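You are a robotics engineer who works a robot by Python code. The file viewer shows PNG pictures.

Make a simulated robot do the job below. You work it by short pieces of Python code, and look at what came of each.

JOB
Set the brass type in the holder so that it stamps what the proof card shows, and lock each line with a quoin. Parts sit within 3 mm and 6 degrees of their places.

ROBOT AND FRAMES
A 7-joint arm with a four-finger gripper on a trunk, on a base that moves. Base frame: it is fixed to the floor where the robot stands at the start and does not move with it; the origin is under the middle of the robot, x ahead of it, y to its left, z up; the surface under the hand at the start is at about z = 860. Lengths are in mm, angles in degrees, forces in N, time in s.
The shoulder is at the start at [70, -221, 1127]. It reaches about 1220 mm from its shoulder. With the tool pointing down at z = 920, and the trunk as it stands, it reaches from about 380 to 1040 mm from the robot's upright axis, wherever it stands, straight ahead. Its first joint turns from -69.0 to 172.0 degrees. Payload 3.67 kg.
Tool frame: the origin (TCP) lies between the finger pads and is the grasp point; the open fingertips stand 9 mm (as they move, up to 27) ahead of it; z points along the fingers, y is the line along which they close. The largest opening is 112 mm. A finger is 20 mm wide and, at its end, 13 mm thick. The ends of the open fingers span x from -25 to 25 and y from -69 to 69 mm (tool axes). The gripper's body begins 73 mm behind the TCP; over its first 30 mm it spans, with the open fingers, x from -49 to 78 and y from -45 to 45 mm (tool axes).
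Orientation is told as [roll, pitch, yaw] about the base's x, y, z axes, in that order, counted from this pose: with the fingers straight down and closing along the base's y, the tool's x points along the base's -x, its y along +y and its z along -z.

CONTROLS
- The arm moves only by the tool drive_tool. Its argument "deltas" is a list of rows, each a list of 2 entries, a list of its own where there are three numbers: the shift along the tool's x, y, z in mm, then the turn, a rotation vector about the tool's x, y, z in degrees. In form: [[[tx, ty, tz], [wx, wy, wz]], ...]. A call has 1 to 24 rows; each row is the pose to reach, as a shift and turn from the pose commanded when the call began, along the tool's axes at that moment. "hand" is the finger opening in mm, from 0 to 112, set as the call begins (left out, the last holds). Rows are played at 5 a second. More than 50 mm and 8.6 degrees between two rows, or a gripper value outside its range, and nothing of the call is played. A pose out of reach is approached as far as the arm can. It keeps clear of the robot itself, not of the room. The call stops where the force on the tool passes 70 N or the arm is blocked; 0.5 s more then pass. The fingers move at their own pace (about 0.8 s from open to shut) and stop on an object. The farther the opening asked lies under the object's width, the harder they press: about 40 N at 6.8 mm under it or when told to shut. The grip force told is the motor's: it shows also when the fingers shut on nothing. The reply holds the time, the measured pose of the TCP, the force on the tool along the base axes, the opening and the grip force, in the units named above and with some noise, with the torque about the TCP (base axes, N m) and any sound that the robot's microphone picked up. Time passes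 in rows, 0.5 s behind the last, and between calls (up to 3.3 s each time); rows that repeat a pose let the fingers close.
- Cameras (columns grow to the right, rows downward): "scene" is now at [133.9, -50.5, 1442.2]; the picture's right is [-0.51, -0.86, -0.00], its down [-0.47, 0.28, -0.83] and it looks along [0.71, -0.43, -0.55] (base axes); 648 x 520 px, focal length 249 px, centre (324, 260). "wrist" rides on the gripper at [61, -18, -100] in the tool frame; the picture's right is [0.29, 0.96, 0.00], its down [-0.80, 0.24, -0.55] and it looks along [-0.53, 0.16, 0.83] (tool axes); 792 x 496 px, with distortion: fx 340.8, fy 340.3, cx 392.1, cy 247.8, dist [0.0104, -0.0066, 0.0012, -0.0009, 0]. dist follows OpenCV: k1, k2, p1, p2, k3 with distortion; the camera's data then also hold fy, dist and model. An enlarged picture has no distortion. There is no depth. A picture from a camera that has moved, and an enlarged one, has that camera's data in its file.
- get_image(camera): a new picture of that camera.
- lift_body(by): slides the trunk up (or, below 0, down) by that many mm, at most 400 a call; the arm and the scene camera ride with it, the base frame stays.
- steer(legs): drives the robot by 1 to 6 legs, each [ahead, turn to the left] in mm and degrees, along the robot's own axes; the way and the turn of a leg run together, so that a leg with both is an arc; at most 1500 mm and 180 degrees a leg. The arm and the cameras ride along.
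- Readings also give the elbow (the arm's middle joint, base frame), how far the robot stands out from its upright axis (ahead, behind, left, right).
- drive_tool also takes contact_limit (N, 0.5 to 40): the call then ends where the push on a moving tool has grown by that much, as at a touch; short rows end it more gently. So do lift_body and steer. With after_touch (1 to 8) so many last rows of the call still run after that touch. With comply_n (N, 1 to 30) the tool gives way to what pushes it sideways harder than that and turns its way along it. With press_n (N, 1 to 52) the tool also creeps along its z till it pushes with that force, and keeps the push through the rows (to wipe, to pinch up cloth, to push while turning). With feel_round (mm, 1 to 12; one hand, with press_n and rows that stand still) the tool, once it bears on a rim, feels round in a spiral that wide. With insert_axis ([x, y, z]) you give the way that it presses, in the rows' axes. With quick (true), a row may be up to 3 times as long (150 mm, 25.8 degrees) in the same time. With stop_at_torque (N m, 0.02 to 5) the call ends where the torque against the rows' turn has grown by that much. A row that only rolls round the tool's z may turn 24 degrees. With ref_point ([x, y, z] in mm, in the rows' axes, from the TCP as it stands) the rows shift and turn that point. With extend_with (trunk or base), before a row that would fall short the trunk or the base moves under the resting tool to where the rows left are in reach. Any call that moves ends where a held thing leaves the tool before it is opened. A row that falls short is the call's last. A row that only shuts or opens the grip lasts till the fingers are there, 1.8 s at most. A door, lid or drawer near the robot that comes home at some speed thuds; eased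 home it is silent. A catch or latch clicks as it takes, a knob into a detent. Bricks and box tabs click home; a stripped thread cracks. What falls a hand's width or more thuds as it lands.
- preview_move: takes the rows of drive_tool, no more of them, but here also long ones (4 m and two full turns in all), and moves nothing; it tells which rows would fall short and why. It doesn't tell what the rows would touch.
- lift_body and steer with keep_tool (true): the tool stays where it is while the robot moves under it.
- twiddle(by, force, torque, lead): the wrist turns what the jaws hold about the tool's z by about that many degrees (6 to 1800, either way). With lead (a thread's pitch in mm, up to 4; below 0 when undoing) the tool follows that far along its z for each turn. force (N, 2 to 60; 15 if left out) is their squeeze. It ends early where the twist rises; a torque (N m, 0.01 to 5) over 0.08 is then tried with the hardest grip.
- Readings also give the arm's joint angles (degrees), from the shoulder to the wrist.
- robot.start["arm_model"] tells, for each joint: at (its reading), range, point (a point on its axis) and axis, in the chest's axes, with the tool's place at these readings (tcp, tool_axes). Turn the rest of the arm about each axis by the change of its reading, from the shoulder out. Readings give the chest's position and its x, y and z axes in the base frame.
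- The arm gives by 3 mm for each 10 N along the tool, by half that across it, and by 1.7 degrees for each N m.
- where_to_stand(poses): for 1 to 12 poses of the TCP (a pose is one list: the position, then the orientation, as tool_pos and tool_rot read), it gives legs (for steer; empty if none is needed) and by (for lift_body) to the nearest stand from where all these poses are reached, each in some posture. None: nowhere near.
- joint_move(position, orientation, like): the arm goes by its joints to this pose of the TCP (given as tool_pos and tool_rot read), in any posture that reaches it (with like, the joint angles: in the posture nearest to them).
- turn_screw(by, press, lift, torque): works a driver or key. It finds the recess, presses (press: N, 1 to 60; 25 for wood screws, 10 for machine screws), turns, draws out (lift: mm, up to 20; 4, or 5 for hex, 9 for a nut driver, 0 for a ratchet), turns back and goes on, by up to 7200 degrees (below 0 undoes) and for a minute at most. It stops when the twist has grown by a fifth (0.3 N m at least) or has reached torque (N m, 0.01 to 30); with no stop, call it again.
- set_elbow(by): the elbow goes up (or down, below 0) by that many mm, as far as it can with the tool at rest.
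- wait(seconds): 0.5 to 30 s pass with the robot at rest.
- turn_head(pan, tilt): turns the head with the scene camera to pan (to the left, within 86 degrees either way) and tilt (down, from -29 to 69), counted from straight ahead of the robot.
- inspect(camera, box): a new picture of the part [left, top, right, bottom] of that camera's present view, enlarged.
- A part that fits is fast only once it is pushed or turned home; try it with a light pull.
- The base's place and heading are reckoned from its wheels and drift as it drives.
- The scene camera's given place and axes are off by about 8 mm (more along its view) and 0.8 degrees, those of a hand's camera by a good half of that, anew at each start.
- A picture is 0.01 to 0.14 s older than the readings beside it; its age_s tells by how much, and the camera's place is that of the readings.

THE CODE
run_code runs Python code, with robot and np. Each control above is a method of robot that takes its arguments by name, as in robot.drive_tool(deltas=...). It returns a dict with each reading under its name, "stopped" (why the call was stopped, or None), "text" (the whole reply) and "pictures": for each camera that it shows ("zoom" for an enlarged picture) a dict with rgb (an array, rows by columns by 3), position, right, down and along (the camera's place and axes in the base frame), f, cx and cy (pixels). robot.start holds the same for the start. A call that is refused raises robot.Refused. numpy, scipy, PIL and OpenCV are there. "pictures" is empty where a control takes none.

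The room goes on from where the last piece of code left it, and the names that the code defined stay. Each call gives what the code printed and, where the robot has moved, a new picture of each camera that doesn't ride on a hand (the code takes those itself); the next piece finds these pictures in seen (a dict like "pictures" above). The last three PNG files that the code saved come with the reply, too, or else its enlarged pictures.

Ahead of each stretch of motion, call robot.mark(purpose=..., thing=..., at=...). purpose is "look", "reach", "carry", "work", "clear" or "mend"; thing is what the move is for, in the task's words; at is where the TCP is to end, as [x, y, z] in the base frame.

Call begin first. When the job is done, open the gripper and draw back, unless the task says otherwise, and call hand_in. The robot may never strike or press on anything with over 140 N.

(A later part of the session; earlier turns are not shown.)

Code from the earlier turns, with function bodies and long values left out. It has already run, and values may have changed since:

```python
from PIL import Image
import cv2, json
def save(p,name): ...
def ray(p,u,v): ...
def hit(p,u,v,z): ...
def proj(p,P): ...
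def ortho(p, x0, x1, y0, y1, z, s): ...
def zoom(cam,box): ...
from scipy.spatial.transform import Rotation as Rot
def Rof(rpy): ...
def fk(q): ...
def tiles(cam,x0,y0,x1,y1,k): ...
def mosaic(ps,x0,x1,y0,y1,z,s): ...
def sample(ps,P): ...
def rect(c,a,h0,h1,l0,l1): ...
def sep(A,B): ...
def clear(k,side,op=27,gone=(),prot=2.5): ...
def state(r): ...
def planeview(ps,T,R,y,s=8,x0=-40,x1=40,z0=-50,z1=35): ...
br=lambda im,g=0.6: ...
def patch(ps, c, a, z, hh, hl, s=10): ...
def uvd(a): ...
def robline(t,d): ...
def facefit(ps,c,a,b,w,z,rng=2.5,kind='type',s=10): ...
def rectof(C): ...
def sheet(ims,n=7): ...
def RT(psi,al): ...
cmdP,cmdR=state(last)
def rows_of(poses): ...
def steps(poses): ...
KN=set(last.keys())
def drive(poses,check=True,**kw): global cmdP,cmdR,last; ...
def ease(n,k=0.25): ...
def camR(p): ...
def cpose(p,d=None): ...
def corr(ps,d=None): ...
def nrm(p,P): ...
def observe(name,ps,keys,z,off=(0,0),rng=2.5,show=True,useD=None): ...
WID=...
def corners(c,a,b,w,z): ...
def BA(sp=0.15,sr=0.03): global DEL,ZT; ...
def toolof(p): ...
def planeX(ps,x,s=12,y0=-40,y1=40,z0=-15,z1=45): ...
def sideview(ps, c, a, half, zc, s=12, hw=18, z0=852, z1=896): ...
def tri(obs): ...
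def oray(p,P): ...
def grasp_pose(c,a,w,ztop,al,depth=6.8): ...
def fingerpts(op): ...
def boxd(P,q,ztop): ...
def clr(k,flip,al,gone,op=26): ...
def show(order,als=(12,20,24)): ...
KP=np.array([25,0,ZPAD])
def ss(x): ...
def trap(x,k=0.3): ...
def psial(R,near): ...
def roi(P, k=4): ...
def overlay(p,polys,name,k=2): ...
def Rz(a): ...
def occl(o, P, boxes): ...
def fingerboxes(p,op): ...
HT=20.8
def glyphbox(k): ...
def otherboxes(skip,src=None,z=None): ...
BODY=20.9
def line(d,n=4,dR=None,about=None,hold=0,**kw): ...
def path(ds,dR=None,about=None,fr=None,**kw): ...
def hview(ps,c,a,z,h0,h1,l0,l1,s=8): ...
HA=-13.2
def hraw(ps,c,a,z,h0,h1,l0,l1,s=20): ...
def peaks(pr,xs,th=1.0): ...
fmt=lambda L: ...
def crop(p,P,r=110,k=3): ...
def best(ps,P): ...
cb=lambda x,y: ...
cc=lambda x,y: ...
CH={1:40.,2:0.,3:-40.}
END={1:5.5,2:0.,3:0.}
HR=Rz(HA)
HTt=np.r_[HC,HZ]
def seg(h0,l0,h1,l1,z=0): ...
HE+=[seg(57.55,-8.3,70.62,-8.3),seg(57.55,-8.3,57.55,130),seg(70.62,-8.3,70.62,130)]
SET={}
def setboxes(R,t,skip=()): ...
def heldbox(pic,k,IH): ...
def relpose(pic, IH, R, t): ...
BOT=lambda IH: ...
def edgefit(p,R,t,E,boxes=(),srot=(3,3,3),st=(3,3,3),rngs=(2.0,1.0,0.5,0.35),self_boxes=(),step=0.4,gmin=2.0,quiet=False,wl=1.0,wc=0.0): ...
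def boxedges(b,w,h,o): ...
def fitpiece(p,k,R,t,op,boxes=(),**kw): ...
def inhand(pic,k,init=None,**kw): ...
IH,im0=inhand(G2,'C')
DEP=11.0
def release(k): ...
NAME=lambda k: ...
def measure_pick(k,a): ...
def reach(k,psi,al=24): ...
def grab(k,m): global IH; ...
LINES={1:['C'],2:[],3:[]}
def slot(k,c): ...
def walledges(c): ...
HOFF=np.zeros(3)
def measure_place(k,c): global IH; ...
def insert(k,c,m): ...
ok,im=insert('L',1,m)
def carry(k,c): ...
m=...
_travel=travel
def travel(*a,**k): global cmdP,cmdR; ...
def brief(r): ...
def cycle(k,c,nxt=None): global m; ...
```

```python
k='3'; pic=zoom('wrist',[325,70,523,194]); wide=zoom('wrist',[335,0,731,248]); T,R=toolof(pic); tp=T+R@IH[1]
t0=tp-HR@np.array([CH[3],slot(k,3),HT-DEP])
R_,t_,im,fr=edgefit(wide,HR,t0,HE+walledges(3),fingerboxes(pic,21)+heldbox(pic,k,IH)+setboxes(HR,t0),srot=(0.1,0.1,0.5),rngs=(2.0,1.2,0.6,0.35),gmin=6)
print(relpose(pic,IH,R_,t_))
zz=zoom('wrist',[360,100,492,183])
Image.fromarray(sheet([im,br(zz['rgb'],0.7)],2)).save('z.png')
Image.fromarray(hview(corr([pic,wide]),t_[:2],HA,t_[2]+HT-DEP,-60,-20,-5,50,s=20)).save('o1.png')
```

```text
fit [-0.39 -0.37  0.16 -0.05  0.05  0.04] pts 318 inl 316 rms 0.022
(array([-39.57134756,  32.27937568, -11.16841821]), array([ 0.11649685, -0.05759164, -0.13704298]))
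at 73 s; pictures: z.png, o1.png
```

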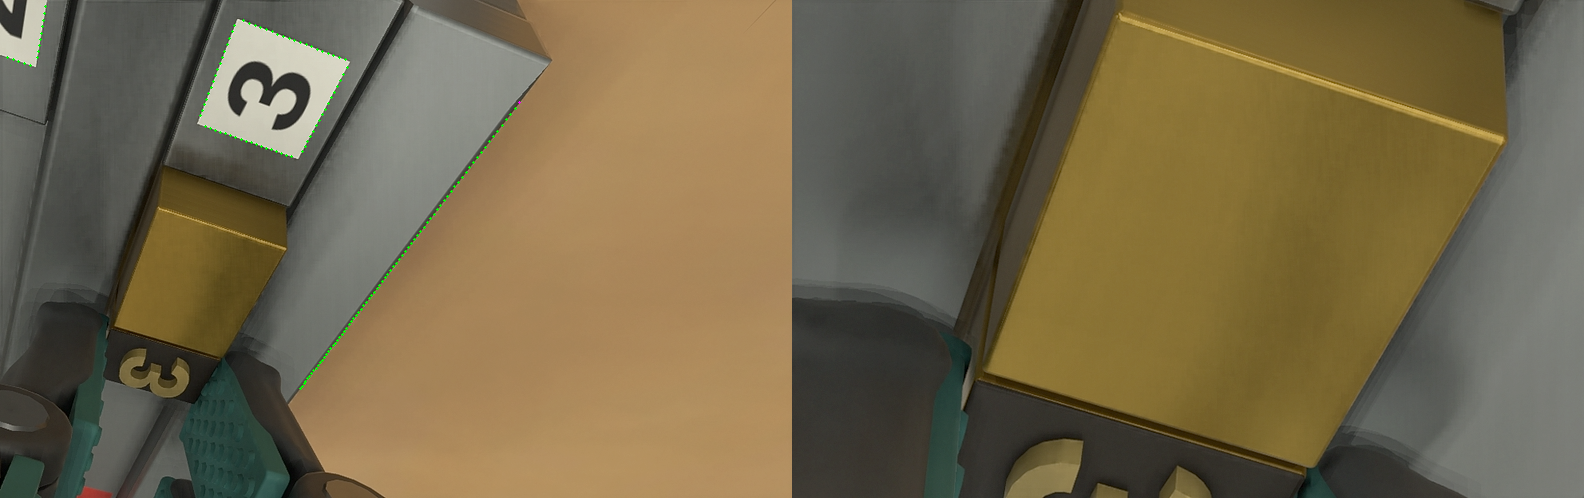

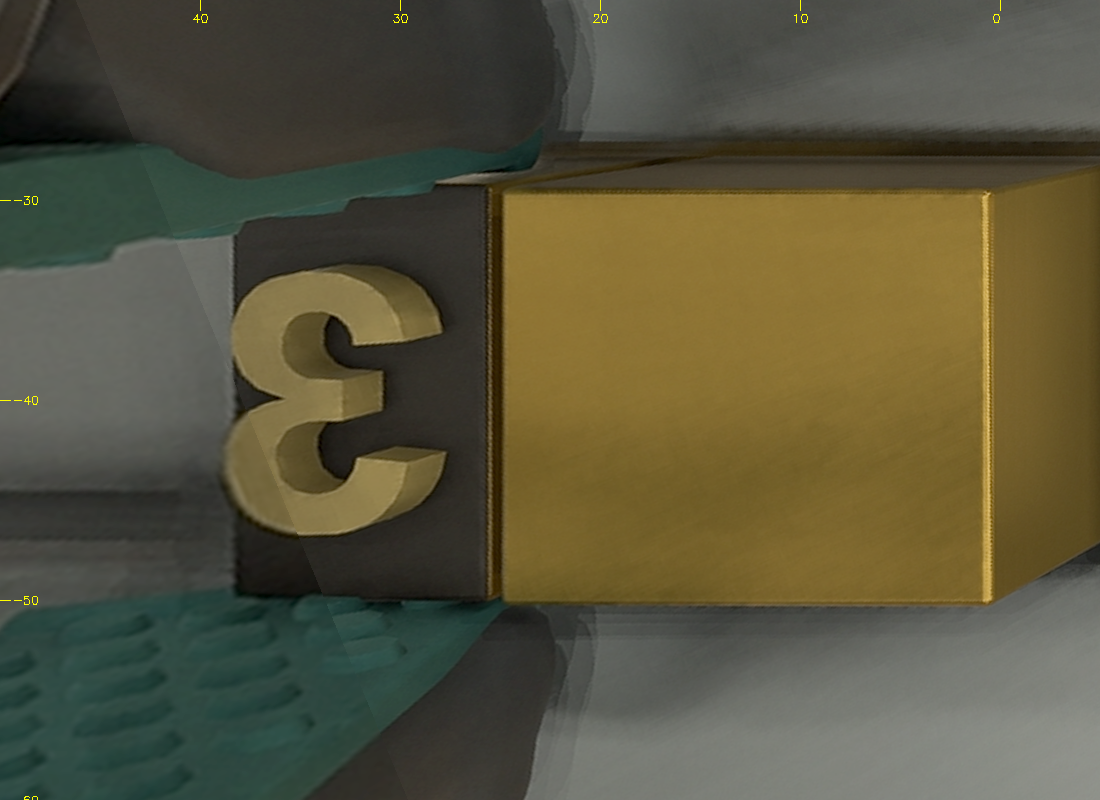

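```python
SET['3']=(3,32.2); LINES[3].append('3'); SET['b1']=(3,12.65)
def grasp_pose(c,a,w,ztop,al,depth=6.3):
    off=depth*np.tan(np.radians(al))+1.4
    if w>20: off+=1.0
    R=RT(a+90,al); h,l=uvd(a); K=np.r_[c-l*(w/2-off),ztop-depth]
    return K-R@KP,R
def insert(k,c,m,over=0.7):
    b,e,goal,fr,im=m
    assert fr>0.7 and abs(b[0]-goal[0])<3 and 1<b[1]-goal[1]<6.5 and 12<b[2]-goal[2]<19 and abs(e).max()<2.5,'check the place'
    pts=[(0,2.2,DEP+1.5),(0,1.7,DEP-2.5),(0,1.4,4.0),(0,0.9,1.0),(0,0.1,0.4),(0,-over,0.2)]
    r=path([HR@(goal+p_-b) for p_ in pts],dR=HR@Rot.from_euler('xyz',[-0.6*e[0],0,-e[2]],degrees=True).as_matrix()@HR.T,about=BOT(IH),fr=[0.8,1],contact_limit=6)
    return check_set(k,c,goal)
def check_set(k,c,goal):
    pic=zoom('wrist',[325,70,523,194]); L=LINES[c]; T,R=toolof(pic); tp=T+R@IH[1]; y=None
    t0=tp-HR@np.array([CH[c],slot(k,c),HT-DEP])
    if L and L[-1][0]!='b':
        j=L[-1]
        Rn,tn,im,fr=fitpiece(pic,j,HR,t0+HR@np.array([CH[c],SET[j][1],HT-DEP]),21,setboxes(HR,t0,{j})+heldbox(pic,k,IH)+[(HR,t0,[-80,-40,-30],[80,160,0.3])],srot=(0.3,0.2,0.5),st=(2,2,2),rngs=(2.0,0.8,0.4,0.3),wl=0.7)
        d=HR.T@(tp-tn); gap=d[1]-WID[j]/2-WID[k]/2; up=d[2]
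    if len(L)==0 or slot(k,c)<52:
        wide=zoom('wrist',[335,0,731,248])
        R_,t_,im_,fr_=edgefit(wide,HR,t0,HE+walledges(c),fingerboxes(pic,21)+heldbox(pic,k,IH)+setboxes(HR,t0),srot=(0.1,0.1,0.5),rngs=(2.5,1.2,0.6,0.35),gmin=6)
        bb,_=relpose(pic,IH,R_,t_); y=bb[1]; print('   by label',bb.round(2),'packed',END[c]+sum(WID[j] for j in L)+WID[k]/2)
        if not L or L[-1][0]=='b': gap=bb[1]-slot(k,c); up=bb[2]+DEP; im,fr=im_,fr_
    print('   set',k,'gap',round(gap,2),'above floor',round(up,2),'frac',round(fr,2))
    ok=gap<1.3 and up<1.3 and fr>0.6
    if ok:
        SET[k]=(c,y if y is not None else goal[1]+np.clip(gap,0,1)-0.2); LINES[c].append(k)
        for i in range(len(LINES[c])-2,-1,-1):
            a_,b_=LINES[c][i],LINES[c][i+1]; SET[a_]=(c,min(SET[a_][1],SET[b_][1]-(WID[a_]+WID[b_])/2))
    return ok,im
release('3'); m=reach('4',-1)
cycle('4',3,('0',-53))
```

```text
t=75.4 tool_pos=[716.8, -758.9, 933.7] wrist_force=[-0.3, 0.9, -0.1] grip_width=26.4 grip_force=0.1 j7=-77.4
   err [-0.29  0.71  0.09] [ 0.18  0.05 -0.32] steps 8.0 0.0 4
t=78.8 tool_pos=[788.9, -477.7, 930.6] wrist_force=[-0.9, -0.4, -0.3] grip_width=26.4 grip_force=0.0 j7=40.3
   err [ 1.1  -0.39  0.81] [-0.09  0.3  -0.02] steps 29.3 7.8 15
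   fit [ 0.02  0.14 -0.78  0.02 -0.19  0.06] pts 268 inl 268 rms 0.03
   pick 4 move (head,left,up) [  0.96  -0.92 -14.69] dpsi -0.15 frac 1.0
t=80.1 tool_pos=[787.7, -477.6, 915.3] wrist_force=[0.0, 0.2, 0.1] grip_width=26.4 grip_force=0.1 j7=40.6
   err [ 0.51  0.8  -0.05] [ 0.03  0.01 -0.13] steps 5.1 0.1 5
t=81.4 tool_pos=[787.3, -478.1, 915.4] wrist_force=[1.1, -0.1, 3.4] grip_width=21.2 grip_force=23.3 j7=40.5
   err [0.11 0.3  0.05] [ 0.21  0.1  -0.15] steps 0.0 0.0 1
   fit [-0.01  0.62  0.14  0.02 -0.26  0.09] pts 194 inl 194 rms 0.015
   in hand 4 rel K (head,left,up) [-0.01  3.44  6.44] tilt [ 0.02 -0.26  0.09] frac 1.0
t=86.2 tool_pos=[720.4, -742.5, 936.4] wrist_force=[0.6, -0.2, -0.3] grip_width=21.2 grip_force=23.1 j7=-75.7
   err [-0.24 -0.74 -0.4 ] [ 0.14 -0.22  0.02] steps 27.4 7.8 18
   fit [-0.03 -0.01 -0.01  0.35 -0.   -0.01] pts 137 inl 137 rms 0.018
   in hand 4 rel K (head,left,up) [-0.04  3.39  6.44] tilt [ 0.71 -0.27  0.07] frac 1.0
   fit [ 0.96 -2.21  1.07  0.01  0.05 -0.11] pts 91 inl 66 rms 0.016
   fit [-0.46 -0.   -1.26 -0.03 -0.05  0.05] pts 227 inl 226 rms 0.024
   neighbour 3 in holder frame [-39.5   32.23  11.11] turn [ 0.   0.  -0.1] frac 0.73
   place 4 bottom [-40.02  50.23   5.54] goal [-40.    45.73  -9.69] turn [ 0.74 -0.42 -0.05] frac 1.0
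t=87.7 tool_pos=[719.7, -746.2, 922.3] wrist_force=[1.7, 0.7, 0.7] grip_width=21.2 grip_force=23.5 j7=-76.4
   err [0.22 0.48 0.72] [ 0.18  0.01 -0.15] steps 4.5 0.4 6
   fit [ 0.84 -1.49  0.01  0.01  0.01  0.01] pts 76 inl 72 rms 0.009
   fit [-0.25  1.94 -2.24  0.03  0.    0.72] pts 240 inl 151 rms 0.057
   by label [-39.06  44.4   -8.78] packed 44.5
   set 4 gap 1.49 above floor -0.01 frac 0.95
Traceback (most recent call last):
  File "code41", line 34, in <module>
    cycle('4',3,('0',-53))
    ~~~~~^^^^^^^^^^^^^^^^^
  File "code38", line 16, in cycle
    ok,im=insert(k,c,m); ims.append(im); assert ok,'not seated'
                                                ^^
AssertionError: not seated
at 88 s; pictures: scene, c_4.png
```

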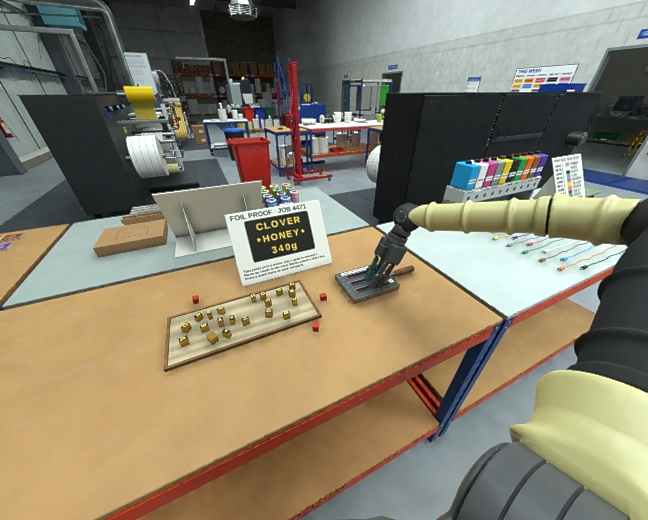

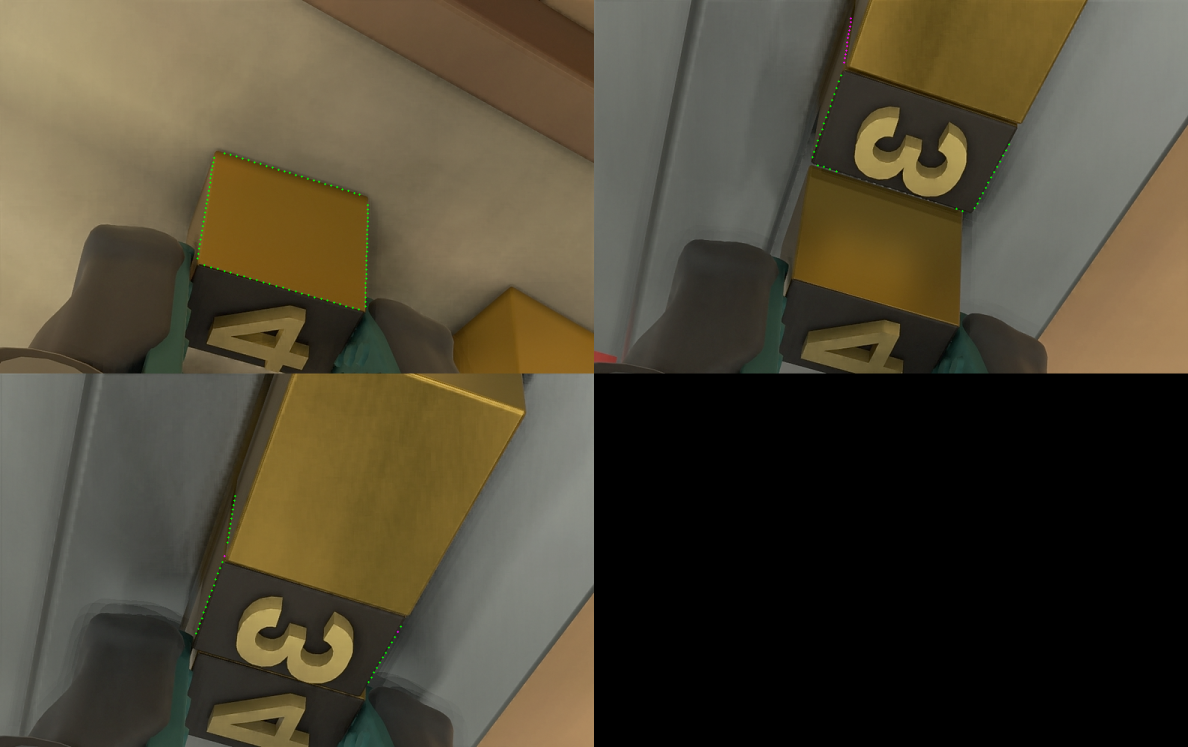

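```python
def pboxes(k,R,t,e=0.0): return [(R,t,[-10.45-e,-WID[k]/2+0.1-e,-HT-e],[10.45+e,WID[k]/2-0.1+e,-0.25])]+[(R,t,lo,hi) for lo,hi in glyphbox(k)]
def glyphbox(k): return [] if k[0] in 'bq' else [([-7.0 if k!='g' else -10.6,-WID[k]/2+1.6,0.05],[7.0,WID[k]/2-1.6,2.1])]
def setboxes(R,t,skip=(),e=0.3):
    return [b for j,(c,y) in SET.items() if j not in skip for b in pboxes(j,R,t+R@np.array([CH[c],y,HT-DEP]),e)]
def heldbox(pic,k,IH,e=0.5):
    T,R=toolof(pic); return pboxes(k,R@IH[0],T+R@IH[1],e)
def fitnb(pic,j,k,t0,st=(1.5,1.5,1.0)):
    c,y=SET[j]; w=WID[j]-(0.5 if j[0]=='b' else 0.2); b=BODY-(0.35 if j[0]=='b' else 0.0)
    E=[seg(s*b/2,-w/2,s*b/2,w/2) for s in (1,-1)]+[seg(-b/2,s*w/2,b/2,s*w/2) for s in (1,-1)]
    return edgefit(pic,HR,t0+HR@np.array([CH[c],y,HT-DEP]),E,fingerboxes(pic,21)+heldbox(pic,k,IH,0.0)[1:],self_boxes=glyphbox(j),srot=(0.2,0.2,0.5),st=st,rngs=(2.2,1.4,0.8,0.4,0.3),wl=0.7,wc=1.0,step=0.25)
def topview(pics,tp,c,y,n=48):
    # top plane through the held piece's top centre tp
    return hview(corr(pics),tp[:2],HA,tp[2],-14,14,-n,12,s=13)
k='4'; pic=zoom('wrist',[325,70,523,194]); T,R=toolof(pic); tp=T+R@IH[1]; t0=tp-HR@np.array([CH[3],slot(k,3),HT-DEP])
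Rn,tn,im,fr=fitnb(pic,'3',k,t0); d=HR.T@(tp-tn); print(d[1]-13.5,d[2],fr)
wide=zoom('wrist',[335,0,731,248])
Image.fromarray(sheet([im,topview([pic,wide],tp,3,0)],2)).save('z.png')
```

```text
fit [ 0.85 -0.45  0.08  0.06 -0.07  0.22] pts 188 inl 159 rms 0.013
0.4522419480330342 -0.08094318641224163 0.8457446808510638
at 88 s; pictures: z.png
```

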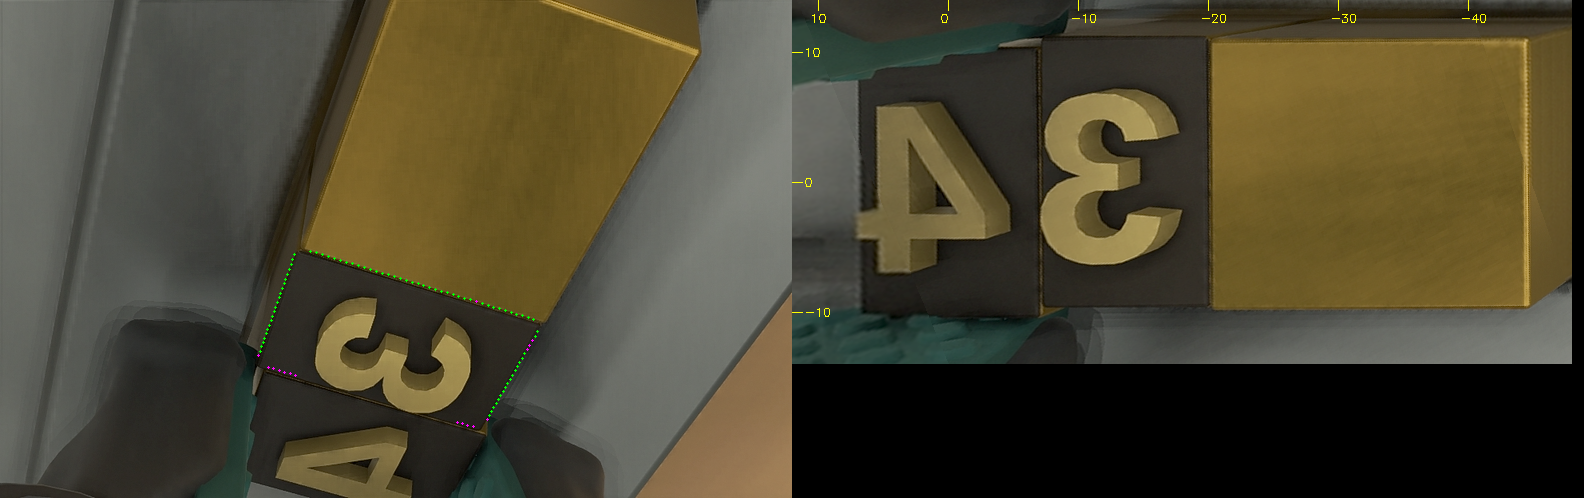

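```python
SET['4']=(3,45.2); SET['3']=(3,31.6); SET['b1']=(3,12.6); LINES[3].append('4')
def measure_place(k,c):
    global IH
    pic=zoom('wrist',[325,60,523,184]); wide=zoom('wrist',[335,0,731,248]); L=LINES[c]; t0=HTt+HOFF; ims=[]
    IH,im0=inhand(pic,k,IH,boxes=setboxes(HR,t0,e=1.5),rngs=(0.6,0.3),st=(0.1,0.3,0.3),srot=(0.5,0.1,0.1),quiet=True)
    bx=fingerboxes(pic,21)+heldbox(pic,k,IH); fr1=1
    if L:
        j=L[-1]; off=np.array([CH[c],SET[j][1],HT-DEP])
        Rn,tn,im1,fr1=fitnb(pic,j,k,t0); ims.append(im1); t0=tn-HR@off
        R_,t_,im,fr=edgefit(wide,HR,t0,HE+walledges(c),bx+setboxes(HR,t0,e=1),srot=(0.05,0.05,0.1),st=(1,1,0.3),rngs=(1.0,0.5,0.35),gmin=5,quiet=True)
        nb=R_.T@(tn-t_); print('   neighbour',j,'in holder frame',nb.round(2),'turn',Rot.from_matrix(HR.T@Rn).as_euler('xyz',degrees=True).round(1),'frac',round(fr1,2))
        b,e=relpose(pic,IH,R_,t_); goal=np.array([CH[c],nb[1]+WID[j]/2+WID[k]/2,0.5*(nb[2]-HT)-0.5*DEP])
    else:
        R_,t_,im,fr=edgefit(wide,HR,t0,HE,bx+setboxes(HR,t0,e=1),srot=(0.1,0.1,0.5),rngs=(2.5,1.2,0.6,0.35),gmin=6)
        b,e=relpose(pic,IH,R_,t_); goal=np.array([CH[c],END[c]+0.2+WID[k]/2,-DEP]); ims.append(im0)
    print('   place',k,'bottom',b.round(2),'goal',goal.round(2),'turn',e.round(2),'frac',round(fr,2),'holder off',(HR.T@(t_-HTt)).round(1))
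    return b,e,goal,min(fr+0.2,fr1+0.1),sheet(ims+[im],2)
def check_set(k,c,goal):
    pic=zoom('wrist',[325,70,523,194]); wide=zoom('wrist',[335,0,731,248]); L=LINES[c]; T,R=toolof(pic); tp=T+R@IH[1]
    t0=tp-HR@np.array([CH[c],slot(k,c),HT-DEP]); y=goal[1]
    if L:
        j=L[-1]; Rn,tn,im,fr=fitnb(pic,j,k,t0,st=(1.5,1.5,0.7)); d=HR.T@(tp-tn); gap=d[1]-WID[j]/2-WID[k]/2; up=d[2]
        y=slot(k,c)+np.clip(gap-0.4,0,1)
    else:
        R_,t_,im,fr=edgefit(wide,HR,t0,HE+walledges(c),fingerboxes(pic,21)+heldbox(pic,k,IH)+setboxes(HR,t0,e=1),srot=(0.1,0.1,0.5),rngs=(2.0,1.2,0.6,0.35),gmin=6)
        bb,_=relpose(pic,IH,R_,t_); y=bb[1]; gap=y-slot(k,c); up=bb[2]+DEP
    print('   set',k,'gap',round(gap,2),'above floor',round(up,2),'frac',round(fr,2))
    ok=gap<1.4 and up<1.3 and fr>0.55
    if ok: SET[k]=(c,y); LINES[c].append(k)
    return ok,topview([pic,wide],tp,c,y)
release('4'); m=reach('0',-53)
cycle('0',3,('g',-96))
```

```text
t=89.7 tool_pos=[718.5, -745.6, 933.2] wrist_force=[0.8, -0.1, 0.6] grip_width=26.5 grip_force=0.1 j7=-76.0
   err [-0.98  1.08 -1.38] [ 0.18  0.01 -0.15] steps 8.0 0.0 4
t=95.3 tool_pos=[935.7, -287.5, 931.5] wrist_force=[0.5, 0.1, -0.1] grip_width=26.5 grip_force=0.0 j7=100.1
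   err [0.94 0.6  1.71] [-0.11  0.15 -0.09] steps 32.6 8.2 23
   fit [-1.24  0.8  -0.56  0.01 -0.16  0.12] pts 253 inl 253 rms 0.023
   pick 0 move (head,left,up) [  2.05   0.79 -14.49] dpsi 0.14 frac 1.0
t=96.6 tool_pos=[933.9, -289.1, 915.4] wrist_force=[-0.1, 0.9, -1.3] grip_width=26.5 grip_force=0.0 j7=101.7
   err [-0.    0.67 -0.41] [-0.13  0.18 -0.14] steps 5.1 0.1 5
t=97.5 tool_pos=[934.4, -289.5, 913.4] wrist_force=[-1.0, 0.5, -0.2] grip_width=21.2 grip_force=23.2 j7=101.7
   err [ 0.5   0.27 -2.41] [ 0.22 -0.13 -0.14] steps 0.0 0.0 1
   fit [-0.02  0.85  1.2  -0.01 -0.12 -0.  ] pts 186 inl 186 rms 0.013
   in hand 0 rel K (head,left,up) [-0.02  3.16  7.5 ] tilt [-0.01 -0.12 -0.  ] frac 1.0
t=103.7 tool_pos=[721.8, -729.7, 934.4] wrist_force=[0.3, 0.1, -1.4] grip_width=21.2 grip_force=22.9 j7=-70.7
   err [-1.92 -0.82 -1.36] [ 0.41 -0.   -0.26] steps 34.4 9.0 24
   in hand 0 rel K (head,left,up) [-0.05  3.08  7.49] tilt [ 0.63 -0.12 -0.02] frac 1.0
   fit [-0.22 -1.06  1.3  -0.04 -0.04  0.21] pts 197 inl 170 rms 0.037
   neighbour 4 in holder frame [-40.3   45.21  11.08] turn [-0.  -0.   0.2] frac 0.86
   place 0 bottom [-41.41  62.72   3.07] goal [-40.    58.71 -10.36] turn [ 0.67 -0.05 -0.44] frac 0.8 holder off [ 0.1 -1.1  0.1]
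t=105.3 tool_pos=[722.5, -733.0, 921.6] wrist_force=[-0.7, 0.8, -0.5] grip_width=21.2 grip_force=22.9 j7=-71.9
   err [-0.95  0.7  -0.46] [-0.03 -0.02 -0.36] steps 4.5 0.5 6
   fit [-0.73 -0.41 -0.49  0.03 -0.07  0.17] pts 193 inl 159 rms 0.025
   set 0 gap 0.41 above floor 0.49 frac 0.82
t=106.8 tool_pos=[723.5, -734.6, 933.7] wrist_force=[-0.2, -0.7, 0.1] grip_width=26.0 grip_force=0.1 j7=-71.4
   err [ 0.05 -0.9  -1.36] [-0.03 -0.02 -0.36] steps 8.0 0.0 4
t=112.4 tool_pos=[932.0, -256.3, 927.7] wrist_force=[0.4, 0.0, 0.1] grip_width=26.0 grip_force=0.1 j7=140.4
   err [ 0.68  0.41 -2.09] [-0.1   0.01  0.11] steps 31.6 10.4 24
   fit [-1.67  1.74 -0.23  0.02 -0.07  0.07] pts 231 inl 231 rms 0.019
   pick g move (head,left,up) [  0.25   2.89 -12.5 ] dpsi 0.01 frac 1.0
at 112 s; pictures: scene, c_0.png
```

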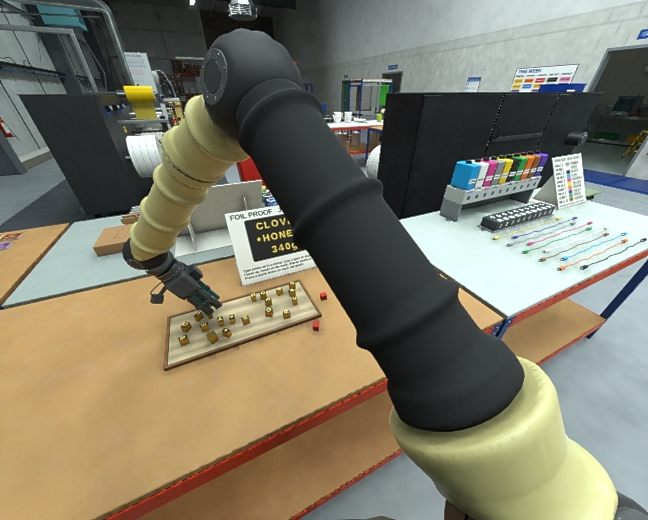

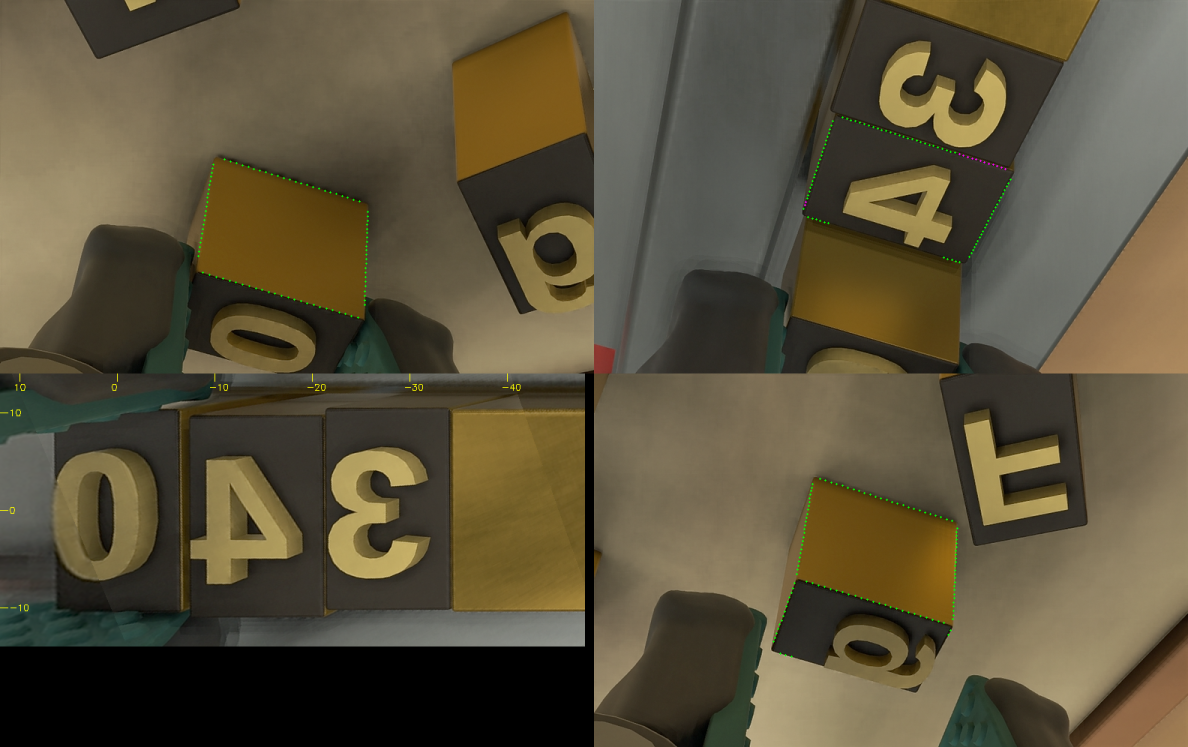

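```python
for flip in (0,1): print(flip,[(al,clr('b2',flip,al,set())) for al in (24,28,32)])
print('s1',[(al,clr('s1',0,al,{'g','b2'})) for al in (24,28)],'s2',clr('s2',0,24,{'g','b2'}),'Y',clr('Y',0,24,{'g','b2','s2','H','E1'}))
```

```text
0 [(24, (np.float64(1.4), 's2')), (28, (np.float64(1.8), 's2')), (32, (np.float64(2.1), 's2'))]
1 [(24, (np.float64(-0.9), 's2')), (28, (np.float64(-1.0), 's2')), (32, (np.float64(-1.1), 's2'))]
s1 [(24, (np.float64(4.4), 'H')), (28, (np.float64(6.5), 'H'))] s2 (np.float64(18.0), 'Y') Y (np.float64(5.0), 's1')
at 112 s; pictures: none, as the robot has not moved
```

```python
cycle('g',3,('b2',192,28))
```

```text
t=113.7 tool_pos=[931.3, -259.3, 916.7] wrist_force=[-0.5, -0.7, -0.3] grip_width=26.0 grip_force=0.0 j7=140.6
   err [0.31 0.14 0.03] [-0.07  0.01  0.07] steps 4.4 0.0 5
t=114.5 tool_pos=[929.7, -259.5, 916.6] wrist_force=[-0.3, 0.1, 1.2] grip_width=21.2 grip_force=23.4 j7=140.6
   err [-1.29 -0.06 -0.07] [ 0.13 -0.01 -0.03] steps 0.0 0.0 1
   fit [-0.03 -1.03 -0.53  0.11 -0.02 -0.02] pts 201 inl 201 rms 0.016
   in hand g rel K (head,left,up) [-0.03  1.24  5.77] tilt [ 0.11 -0.02 -0.02] frac 1.0
t=120.5 tool_pos=[725.9, -714.4, 936.0] wrist_force=[-0.2, -0.4, 0.1] grip_width=21.2 grip_force=22.9 j7=-68.8
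   err [-1.28 -0.04 -1.5 ] [ 0.07 -0.02 -0.4 ] steps 34.9 12.0 24
   in hand g rel K (head,left,up) [-0.06  1.23  5.73] tilt [ 0.23 -0.05 -0.04] frac 0.99
   fit [ 0.64 -0.76  1.34 -0.11  0.02  0.11] pts 189 inl 172 rms 0.033
   neighbour 0 in holder frame [-39.62  58.82  10.66] turn [-0.1  0.   0.1] frac 0.91
   place g bottom [-40.42  76.75   3.87] goal [-40.    71.82 -10.57] turn [ 0.25  0.   -0.47] frac 0.68 holder off [ 0.4 -0.8  0.5]
t=122.0 tool_pos=[724.9, -718.2, 923.2] wrist_force=[1.8, 1.4, 0.3] grip_width=21.2 grip_force=23.9 j7=-70.3
   err [-0.96  1.61  0.41] [ 0.27 -0.16  0.01] steps 4.5 0.4 6
   fit [ 0.88 -0.2  -0.13  0.07 -0.07  0.28] pts 188 inl 130 rms 0.027
   set g gap 0.2 above floor 0.13 frac 0.69
t=123.5 tool_pos=[725.9, -719.3, 936.0] wrist_force=[-0.4, -1.1, -0.6] grip_width=26.4 grip_force=0.0 j7=-69.9
   err [0.04 0.51 0.21] [ 0.06 -0.2  -0.23] steps 8.0 0.0 4
t=128.8 tool_pos=[833.0, -227.5, 930.1] wrist_force=[0.3, 0.4, -0.7] grip_width=26.4 grip_force=0.1 j7=-142.1
   err [-0.79  1.06 -0.48] [-0.26 -0.06 -0.  ] steps 35.1 8.0 21
   fit [-1.52 -0.61 -0.86 -0.08 -0.13  0.49] pts 357 inl 336 rms 0.038
   pick b2 move (head,left,up) [ -1.4   -0.   -13.41] dpsi 0.32 frac 0.94
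at 129 s; pictures: scene, c_g.png
```

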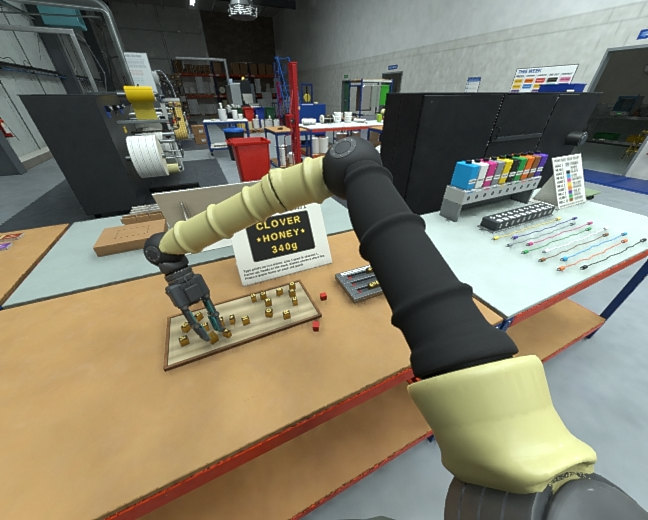

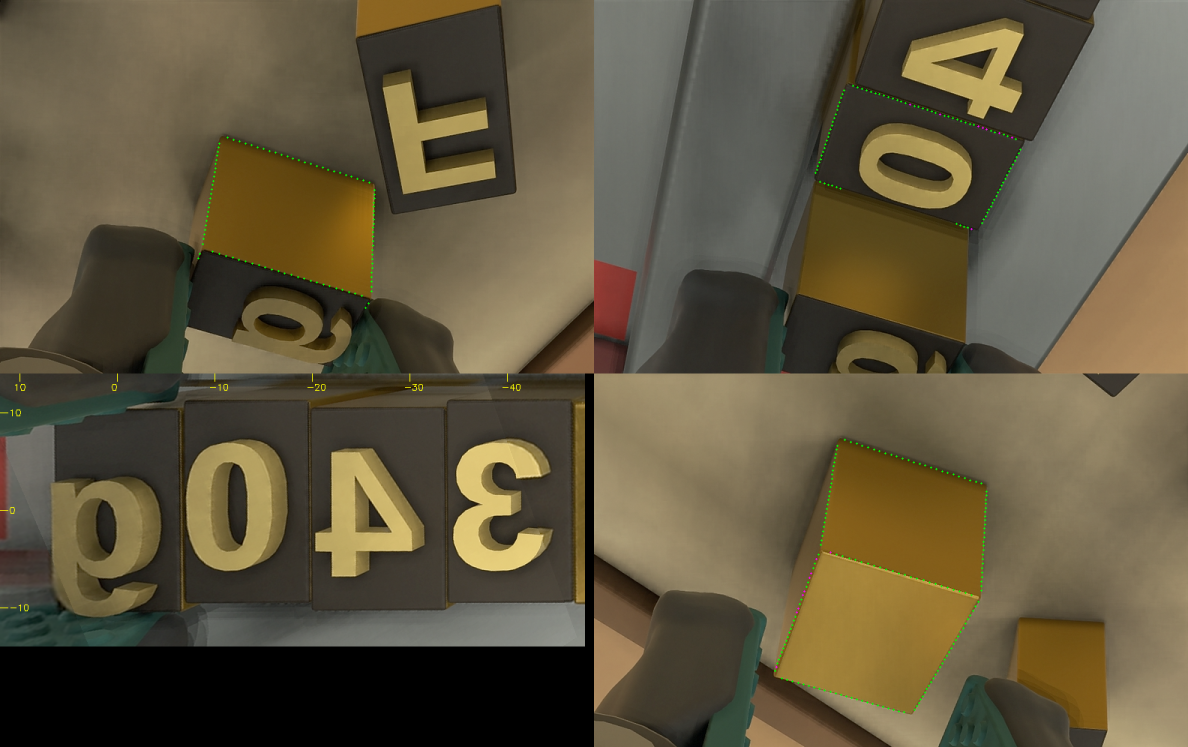

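```python
m=(m[0]+np.r_[uvd(102.3)[0]*0.5,0],)+m[1:]
cycle('b2',3,('s2',120))
```

```text
t=130.1 tool_pos=[832.7, -228.8, 917.2] wrist_force=[-0.3, 0.2, -0.1] grip_width=26.4 grip_force=0.1 j7=-142.7
   err [-1.06  0.38  0.17] [-0.18 -0.04  0.38] steps 4.7 0.2 5
t=130.8 tool_pos=[833.1, -227.9, 917.7] wrist_force=[-0.7, 0.1, 0.5] grip_width=21.2 grip_force=23.1 j7=-142.7
   err [-0.66  1.28  0.67] [-0.09 -0.02  0.33] steps 0.0 0.0 1
   fit [-0.06  0.6  -0.28 -0.3  -0.18  0.01] pts 196 inl 195 rms 0.023
   in hand b2 rel K (head,left,up) [-0.06  7.08  6.02] tilt [-0.3  -0.18  0.01] frac 0.99
t=136.5 tool_pos=[729.1, -704.6, 936.6] wrist_force=[0.7, -0.3, -1.6] grip_width=21.2 grip_force=23.3 j7=-71.4
   err [-0.5  -0.68 -1.45] [0.08 0.34 0.39] steps 34.1 8.0 24
   in hand b2 rel K (head,left,up) [-0.09  7.14  6.21] tilt [-0.39 -0.18  0.01] frac 0.99
   fit [-0.17 -1.05  0.01  0.    0.01  0.07] pts 127 inl 65 rms 0.026
   neighbour g in holder frame [-40.45  71.74   8.54] turn [0.  0.  0.1] frac 0.51
   place b2 bottom [-39.88  94.62   2.99] goal [-40.    90.49 -11.63] turn [-0.43  0.03  0.38] frac 0.86 holder off [ 0.3 -1.1  1.2]
Traceback (most recent call last):
  File "code46", line 3, in <module>
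    cycle('b2',3,('s2',120))
    ~~~~~^^^^^^^^^^^^^^^^^^^
  File "code38", line 16, in cycle
    ok,im=insert(k,c,m); ims.append(im); assert ok,'not seated'
          ~~~~~~^^^^^^^
  File "code41", line 10, in insert
    assert fr>0.7 and abs(b[0]-goal[0])<3 and 1<b[1]-goal[1]<6.5 and 12<b[2]-goal[2]<19 and abs(e).max()<2.5,'check the place'
           ^^^^^^^^^^^^^^^^^^^^^^^^^^^^^^^^^^^^^^^^^^^^^^^^^^^^^^^^^^^^^^^^^^^^^^^^^^^^^^^^^^^^^^^^^^^^^^^^^
AssertionError: check the place
at 137 s; pictures: scene, c_b2.png
```

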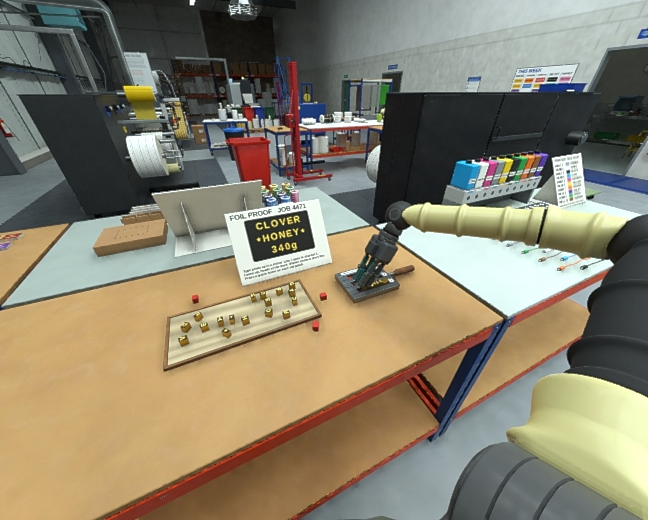

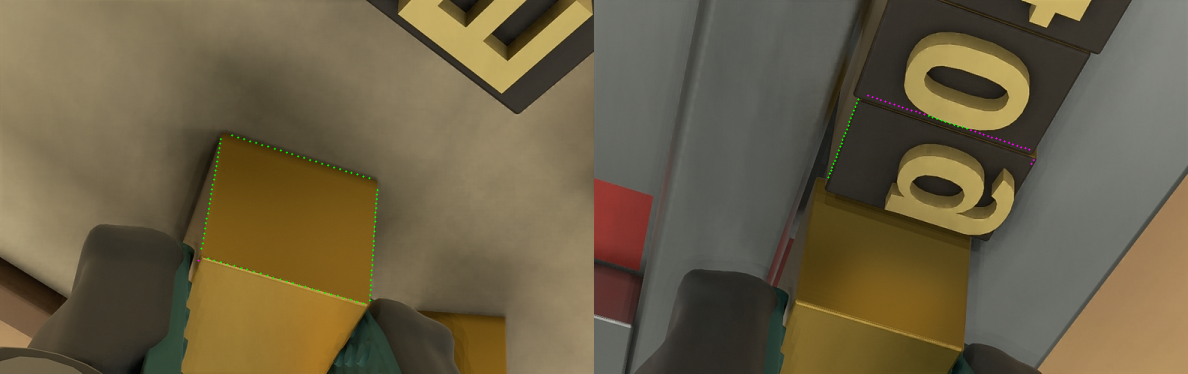

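```python
k='b2';c=3
pic=zoom('wrist',[335,35,533,159]); wide=zoom('wrist',[335,0,731,248])
t0=HTt+HR@np.array([0.3,-1.1,1.2]); res=[]
for j in ('0','4'):
    Rn,tn,im1,fr1=fitnb(pic,j,k,t0); off=np.array([CH[c],SET[j][1],HT-DEP]); print(j,(HR.T@(tn-HR@off-HTt)).round(2),fr1); res.append((tn-HR@off,im1))
t0=np.mean([r_[0] for r_ in res],0)
R_,t_,im,fr=edgefit(wide,HR,t0,HE+walledges(c),fingerboxes(pic,21)+heldbox(pic,k,IH)+setboxes(HR,t0,e=1),srot=(0.05,0.05,0.1),st=(1,0.1,0.3),rngs=(1.0,0.5,0.35),gmin=5)
b,e=relpose(pic,IH,R_,t_); goal=np.array([CH[c],slot(k,c),-DEP]); print(b.round(2),e.round(2),goal,SET)
Image.fromarray(sheet([res[0][1],im],2)).save('z.png')
```

```text
fit [ 0.48 -0.07  0.17  0.   -0.1   0.34] pts 188 inl 170 rms 0.036
0 [ 0.78 -1.17  1.37] 0.9042553191489362
   fit [-0.27  0.13  0.17 -0.02 -0.07  0.33] pts 145 inl 135 rms 0.04
4 [ 0.03 -0.97  1.37] 0.9310344827586207
   fit [-0.06  0.   -0.01  0.   -0.    0.04] pts 225 inl 216 rms 0.011
[-39.89  94.64   2.92] [-0.39  0.08  0.36] [-40.          90.46407626 -11.        ] {'C': (1, 13.7), 'L': (1, 28.2), 'b1': (3, 12.6), '3': (3, 31.6), '4': (3, 45.2), '0': (3, np.float64(58.71407626355548)), 'g': (3, np.float64(71.71407626355548))}
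at 137 s; pictures: z.png
```

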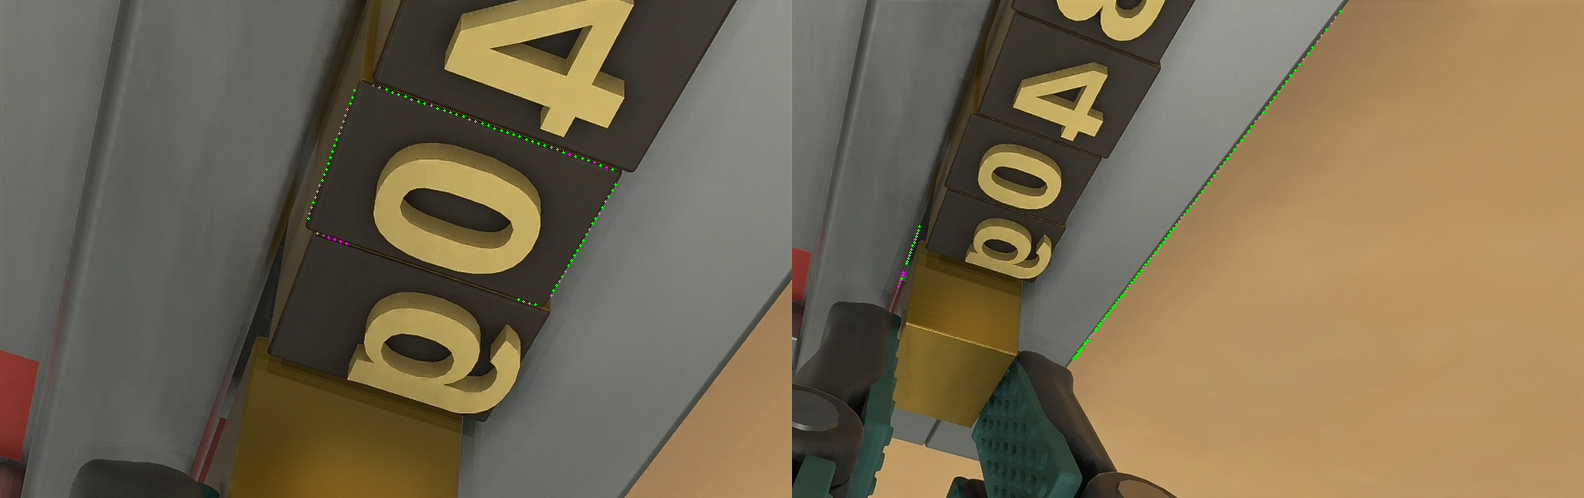

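```python
_cs=check_set
def check_set(k,c,goal):
    if LINES[c] and LINES[c][-1]=='g':
        pic=zoom('wrist',[325,60,523,184]); wide=zoom('wrist',[335,0,731,248]); T,R=toolof(pic); tp=T+R@IH[1]
        Rn,tn,im,fr=fitnb(pic,'0',k,tp-HR@np.array([CH[c],slot(k,c),HT-DEP]),st=(1.5,1.5,0.7)); d=HR.T@(tp-tn); gap=d[1]-6.5-13-WID[k]/2
        print('   set',k,'gap',round(gap,2),'above floor',round(d[2],2),fr); ok=gap<1.4 and d[2]<1.3
        if ok: SET[k]=(c,slot(k,c)+np.clip(gap-0.4,0,1)); LINES[c].append(k)
        return ok,hview(corr([pic,wide]),tp[:2],HA,tp[2],-14,14,-85,45,s=10)
    return _cs(k,c,goal)
ok,im=insert(k,c,(b,e,goal,1,None)); Image.fromarray(im).save('set.png')
if ok:
    release('b2'); m=reach('s2',120); Image.fromarray(m[3]).save('z.png')
```

```text
t=138.2 tool_pos=[729.2, -708.8, 922.9] wrist_force=[0.2, 0.5, -0.2] grip_width=21.2 grip_force=23.2 j7=-71.8
   err [ 1.    0.25 -1.01] [-0.07  0.27  0.03] steps 4.5 0.3 6
   fit [ 0.06 -0.43 -0.73  0.04 -0.05  0.08] pts 188 inl 165 rms 0.014
   set b2 gap 0.43 above floor 0.73 0.8776595744680851
t=139.7 tool_pos=[729.6, -708.7, 936.9] wrist_force=[1.0, -0.8, 0.9] grip_width=26.3 grip_force=0.1 j7=-71.5
   err [ 1.4   0.35 -0.01] [ 0.35 -0.1   0.09] steps 8.0 0.0 4
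t=144.0 tool_pos=[825.6, -254.5, 930.5] wrist_force=[0.1, 0.4, 0.8] grip_width=26.3 grip_force=0.0 j7=-82.7
   err [1.33 0.68 0.71] [ 0.09 -0.16  0.16] steps 40.4 3.8 17
   fit [-1.31 -0.32 -0.36  0.06 -0.19  0.12] pts 266 inl 266 rms 0.028
   pick s2 move (head,left,up) [ -2.21  -0.12 -14.29] dpsi -0.08 frac 1.0
at 144 s; pictures: scene, set.png, z.png
```

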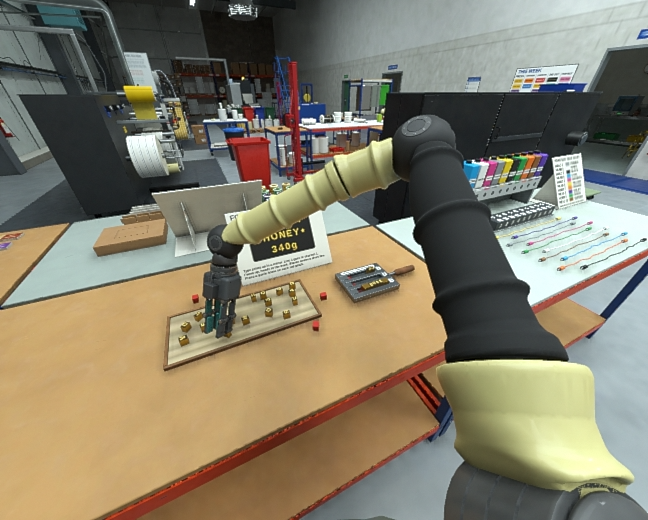

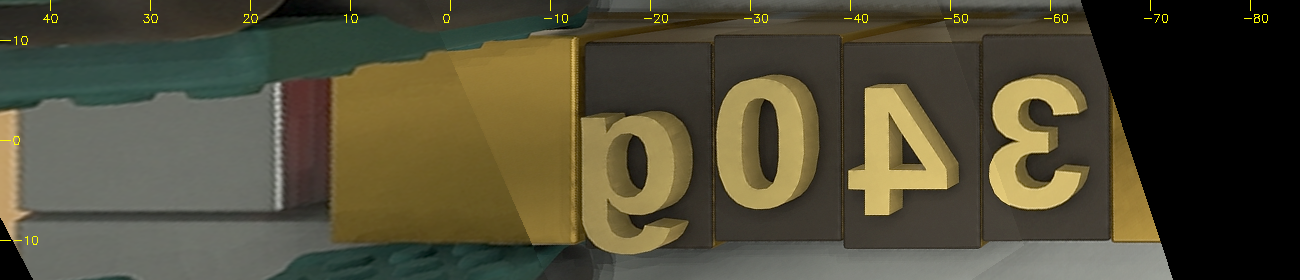

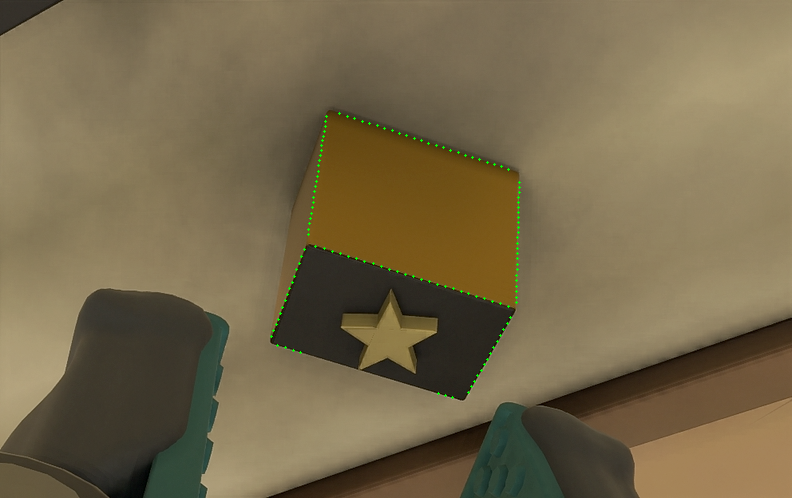

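```python
cycle('s2',2,('H',173))
cycle('H',2,('O2',139))
```

```text
t=145.3 tool_pos=[822.5, -256.5, 915.3] wrist_force=[-1.4, -0.1, -0.3] grip_width=26.3 grip_force=0.1 j7=-82.9
   err [-0.34 -0.32 -0.41] [ 0.11 -0.19  0.15] steps 5.0 0.1 5
t=146.2 tool_pos=[822.7, -256.0, 915.1] wrist_force=[-1.1, -0.3, 0.9] grip_width=21.4 grip_force=22.9 j7=-82.9
   err [-0.14  0.18 -0.61] [ 0.06 -0.11  0.19] steps 0.0 0.0 1
   fit [-0.05  0.    0.69  0.05 -0.04 -0.11] pts 194 inl 194 rms 0.015
   in hand s2 rel K (head,left,up) [-0.05  2.28  6.99] tilt [ 0.05 -0.04 -0.11] frac 1.0
t=151.2 tool_pos=[750.0, -787.7, 936.4] wrist_force=[0.9, -0.6, -0.1] grip_width=21.4 grip_force=23.5 j7=-78.1
   err [-1.02  0.26  0.12] [-0.12 -0.07  0.06] steps 41.5 3.3 22
   in hand s2 rel K (head,left,up) [-0.09  2.39  6.85] tilt [-0.3  -0.06 -0.14] frac 0.96
   fit [ 0.51 -0.36  1.56 -0.02 -0.07  0.11] pts 327 inl 327 rms 0.012
   place s2 bottom [-0.92 10.79  4.09] goal [  0.    6.7 -11. ] turn [-0.28 -0.21 -0.19] frac 1.0 holder off [ 0.5 -0.4  1.6]
t=152.6 tool_pos=[750.7, -792.6, 923.3] wrist_force=[1.6, 3.1, -0.7] grip_width=21.4 grip_force=23.0 j7=-80.0
   err [0.25 0.28 1.85] [ 0.05 -0.08 -0.15] steps 4.5 0.2 6
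   fit [-0.3  -0.64 -0.37  0.05 -0.06  0.1 ] pts 463 inl 463 rms 0.012
   set s2 gap 0.6 above floor 0.36 frac 1.0
t=154.1 tool_pos=[750.7, -793.6, 933.3] wrist_force=[0.2, -0.5, 0.1] grip_width=26.1 grip_force=0.1 j7=-79.5
   err [ 0.25 -0.72 -1.15] [ 0.12 -0.19 -0.19] steps 8.0 0.0 4
t=158.1 tool_pos=[833.3, -323.6, 930.8] wrist_force=[1.6, -0.2, -0.4] grip_width=26.1 grip_force=0.0 j7=-131.9
   err [0.52 0.26 1.01] [-0.05  0.31 -0.3 ] steps 39.4 7.8 18
   fit [-2.12  0.03 -0.   -0.   -0.14  0.18] pts 276 inl 276 rms 0.024
   pick H move (head,left,up) [ -1.72   1.52 -14.36] dpsi 0.42 frac 1.0
t=159.5 tool_pos=[831.0, -325.6, 916.2] wrist_force=[-0.6, -0.2, 0.3] grip_width=26.1 grip_force=0.1 j7=-132.0
   err [-0.2  -0.2   0.47] [-0.06  0.02 -0.23] steps 5.0 0.3 5
t=160.4 tool_pos=[831.0, -325.1, 916.0] wrist_force=[0.4, -1.4, 1.5] grip_width=21.0 grip_force=23.4 j7=-131.9
   err [-0.2   0.3   0.27] [-0.06  0.02 -0.23] steps 0.0 0.0 1
   fit [-0.05 -0.49 -0.29 -0.01 -0.29 -0.05] pts 196 inl 196 rms 0.018
   in hand H rel K (head,left,up) [-0.05  2.77  6.01] tilt [-0.01 -0.29 -0.05] frac 1.0
t=165.0 tool_pos=[755.3, -773.7, 936.2] wrist_force=[-0.5, 0.2, -1.3] grip_width=21.0 grip_force=23.2 j7=-78.0
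   err [ 1.16  0.53 -1.08] [ 0.16 -0.23  0.12] steps 37.7 7.9 21
   in hand H rel K (head,left,up) [-0.06  2.72  6.06] tilt [ 0.21 -0.29 -0.06] frac 1.0
   fit [ 0.03 -0.46  1.31  0.02  0.02 -0.  ] pts 189 inl 189 rms 0.019
   neighbour s2 in holder frame [0.4  6.84 9.96] turn [ 0.  0. -0.] frac 1.0
   place H bottom [ 0.97 25.42  2.61] goal [  0.    20.84 -10.92] turn [ 0.21 -0.55 -0.09] frac 0.99 holder off [-0.4 -0.2  1.2]
t=166.4 tool_pos=[753.6, -778.7, 923.2] wrist_force=[2.4, 4.1, 0.9] grip_width=21.0 grip_force=22.7 j7=-79.2
   err [ 1.25  0.18 -0.41] [ 0.22 -0.28  0.05] steps 4.5 0.1 6
   fit [ 0.95 -0.27 -0.27  0.06 -0.04  0.03] pts 188 inl 174 rms 0.011
   set H gap 0.27 above floor 0.27 frac 0.93
t=168.2 tool_pos=[752.9, -780.9, 935.9] wrist_force=[-0.2, 0.9, -0.4] grip_width=26.6 grip_force=0.0 j7=-78.6
   err [ 0.55 -2.02 -0.71] [ 0.04 -0.14 -0.11] steps 8.0 0.0 4
t=171.6 tool_pos=[823.8, -390.0, 929.3] wrist_force=[0.1, -0.6, -0.4] grip_width=26.6 grip_force=0.1 j7=-109.1
   err [ 1.46 -0.18 -0.49] [-0.07 -0.08 -0.09] steps 39.5 6.2 15
   fit [-0.96 -0.49  0.03  0.05 -0.13 -0.23] pts 285 inl 285 rms 0.026
   pick O2 move (head,left,up) [ -1.48   0.99 -13.35] dpsi -0.15 frac 1.0
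at 172 s; pictures: scene, c_s2.png, c_H.png
```

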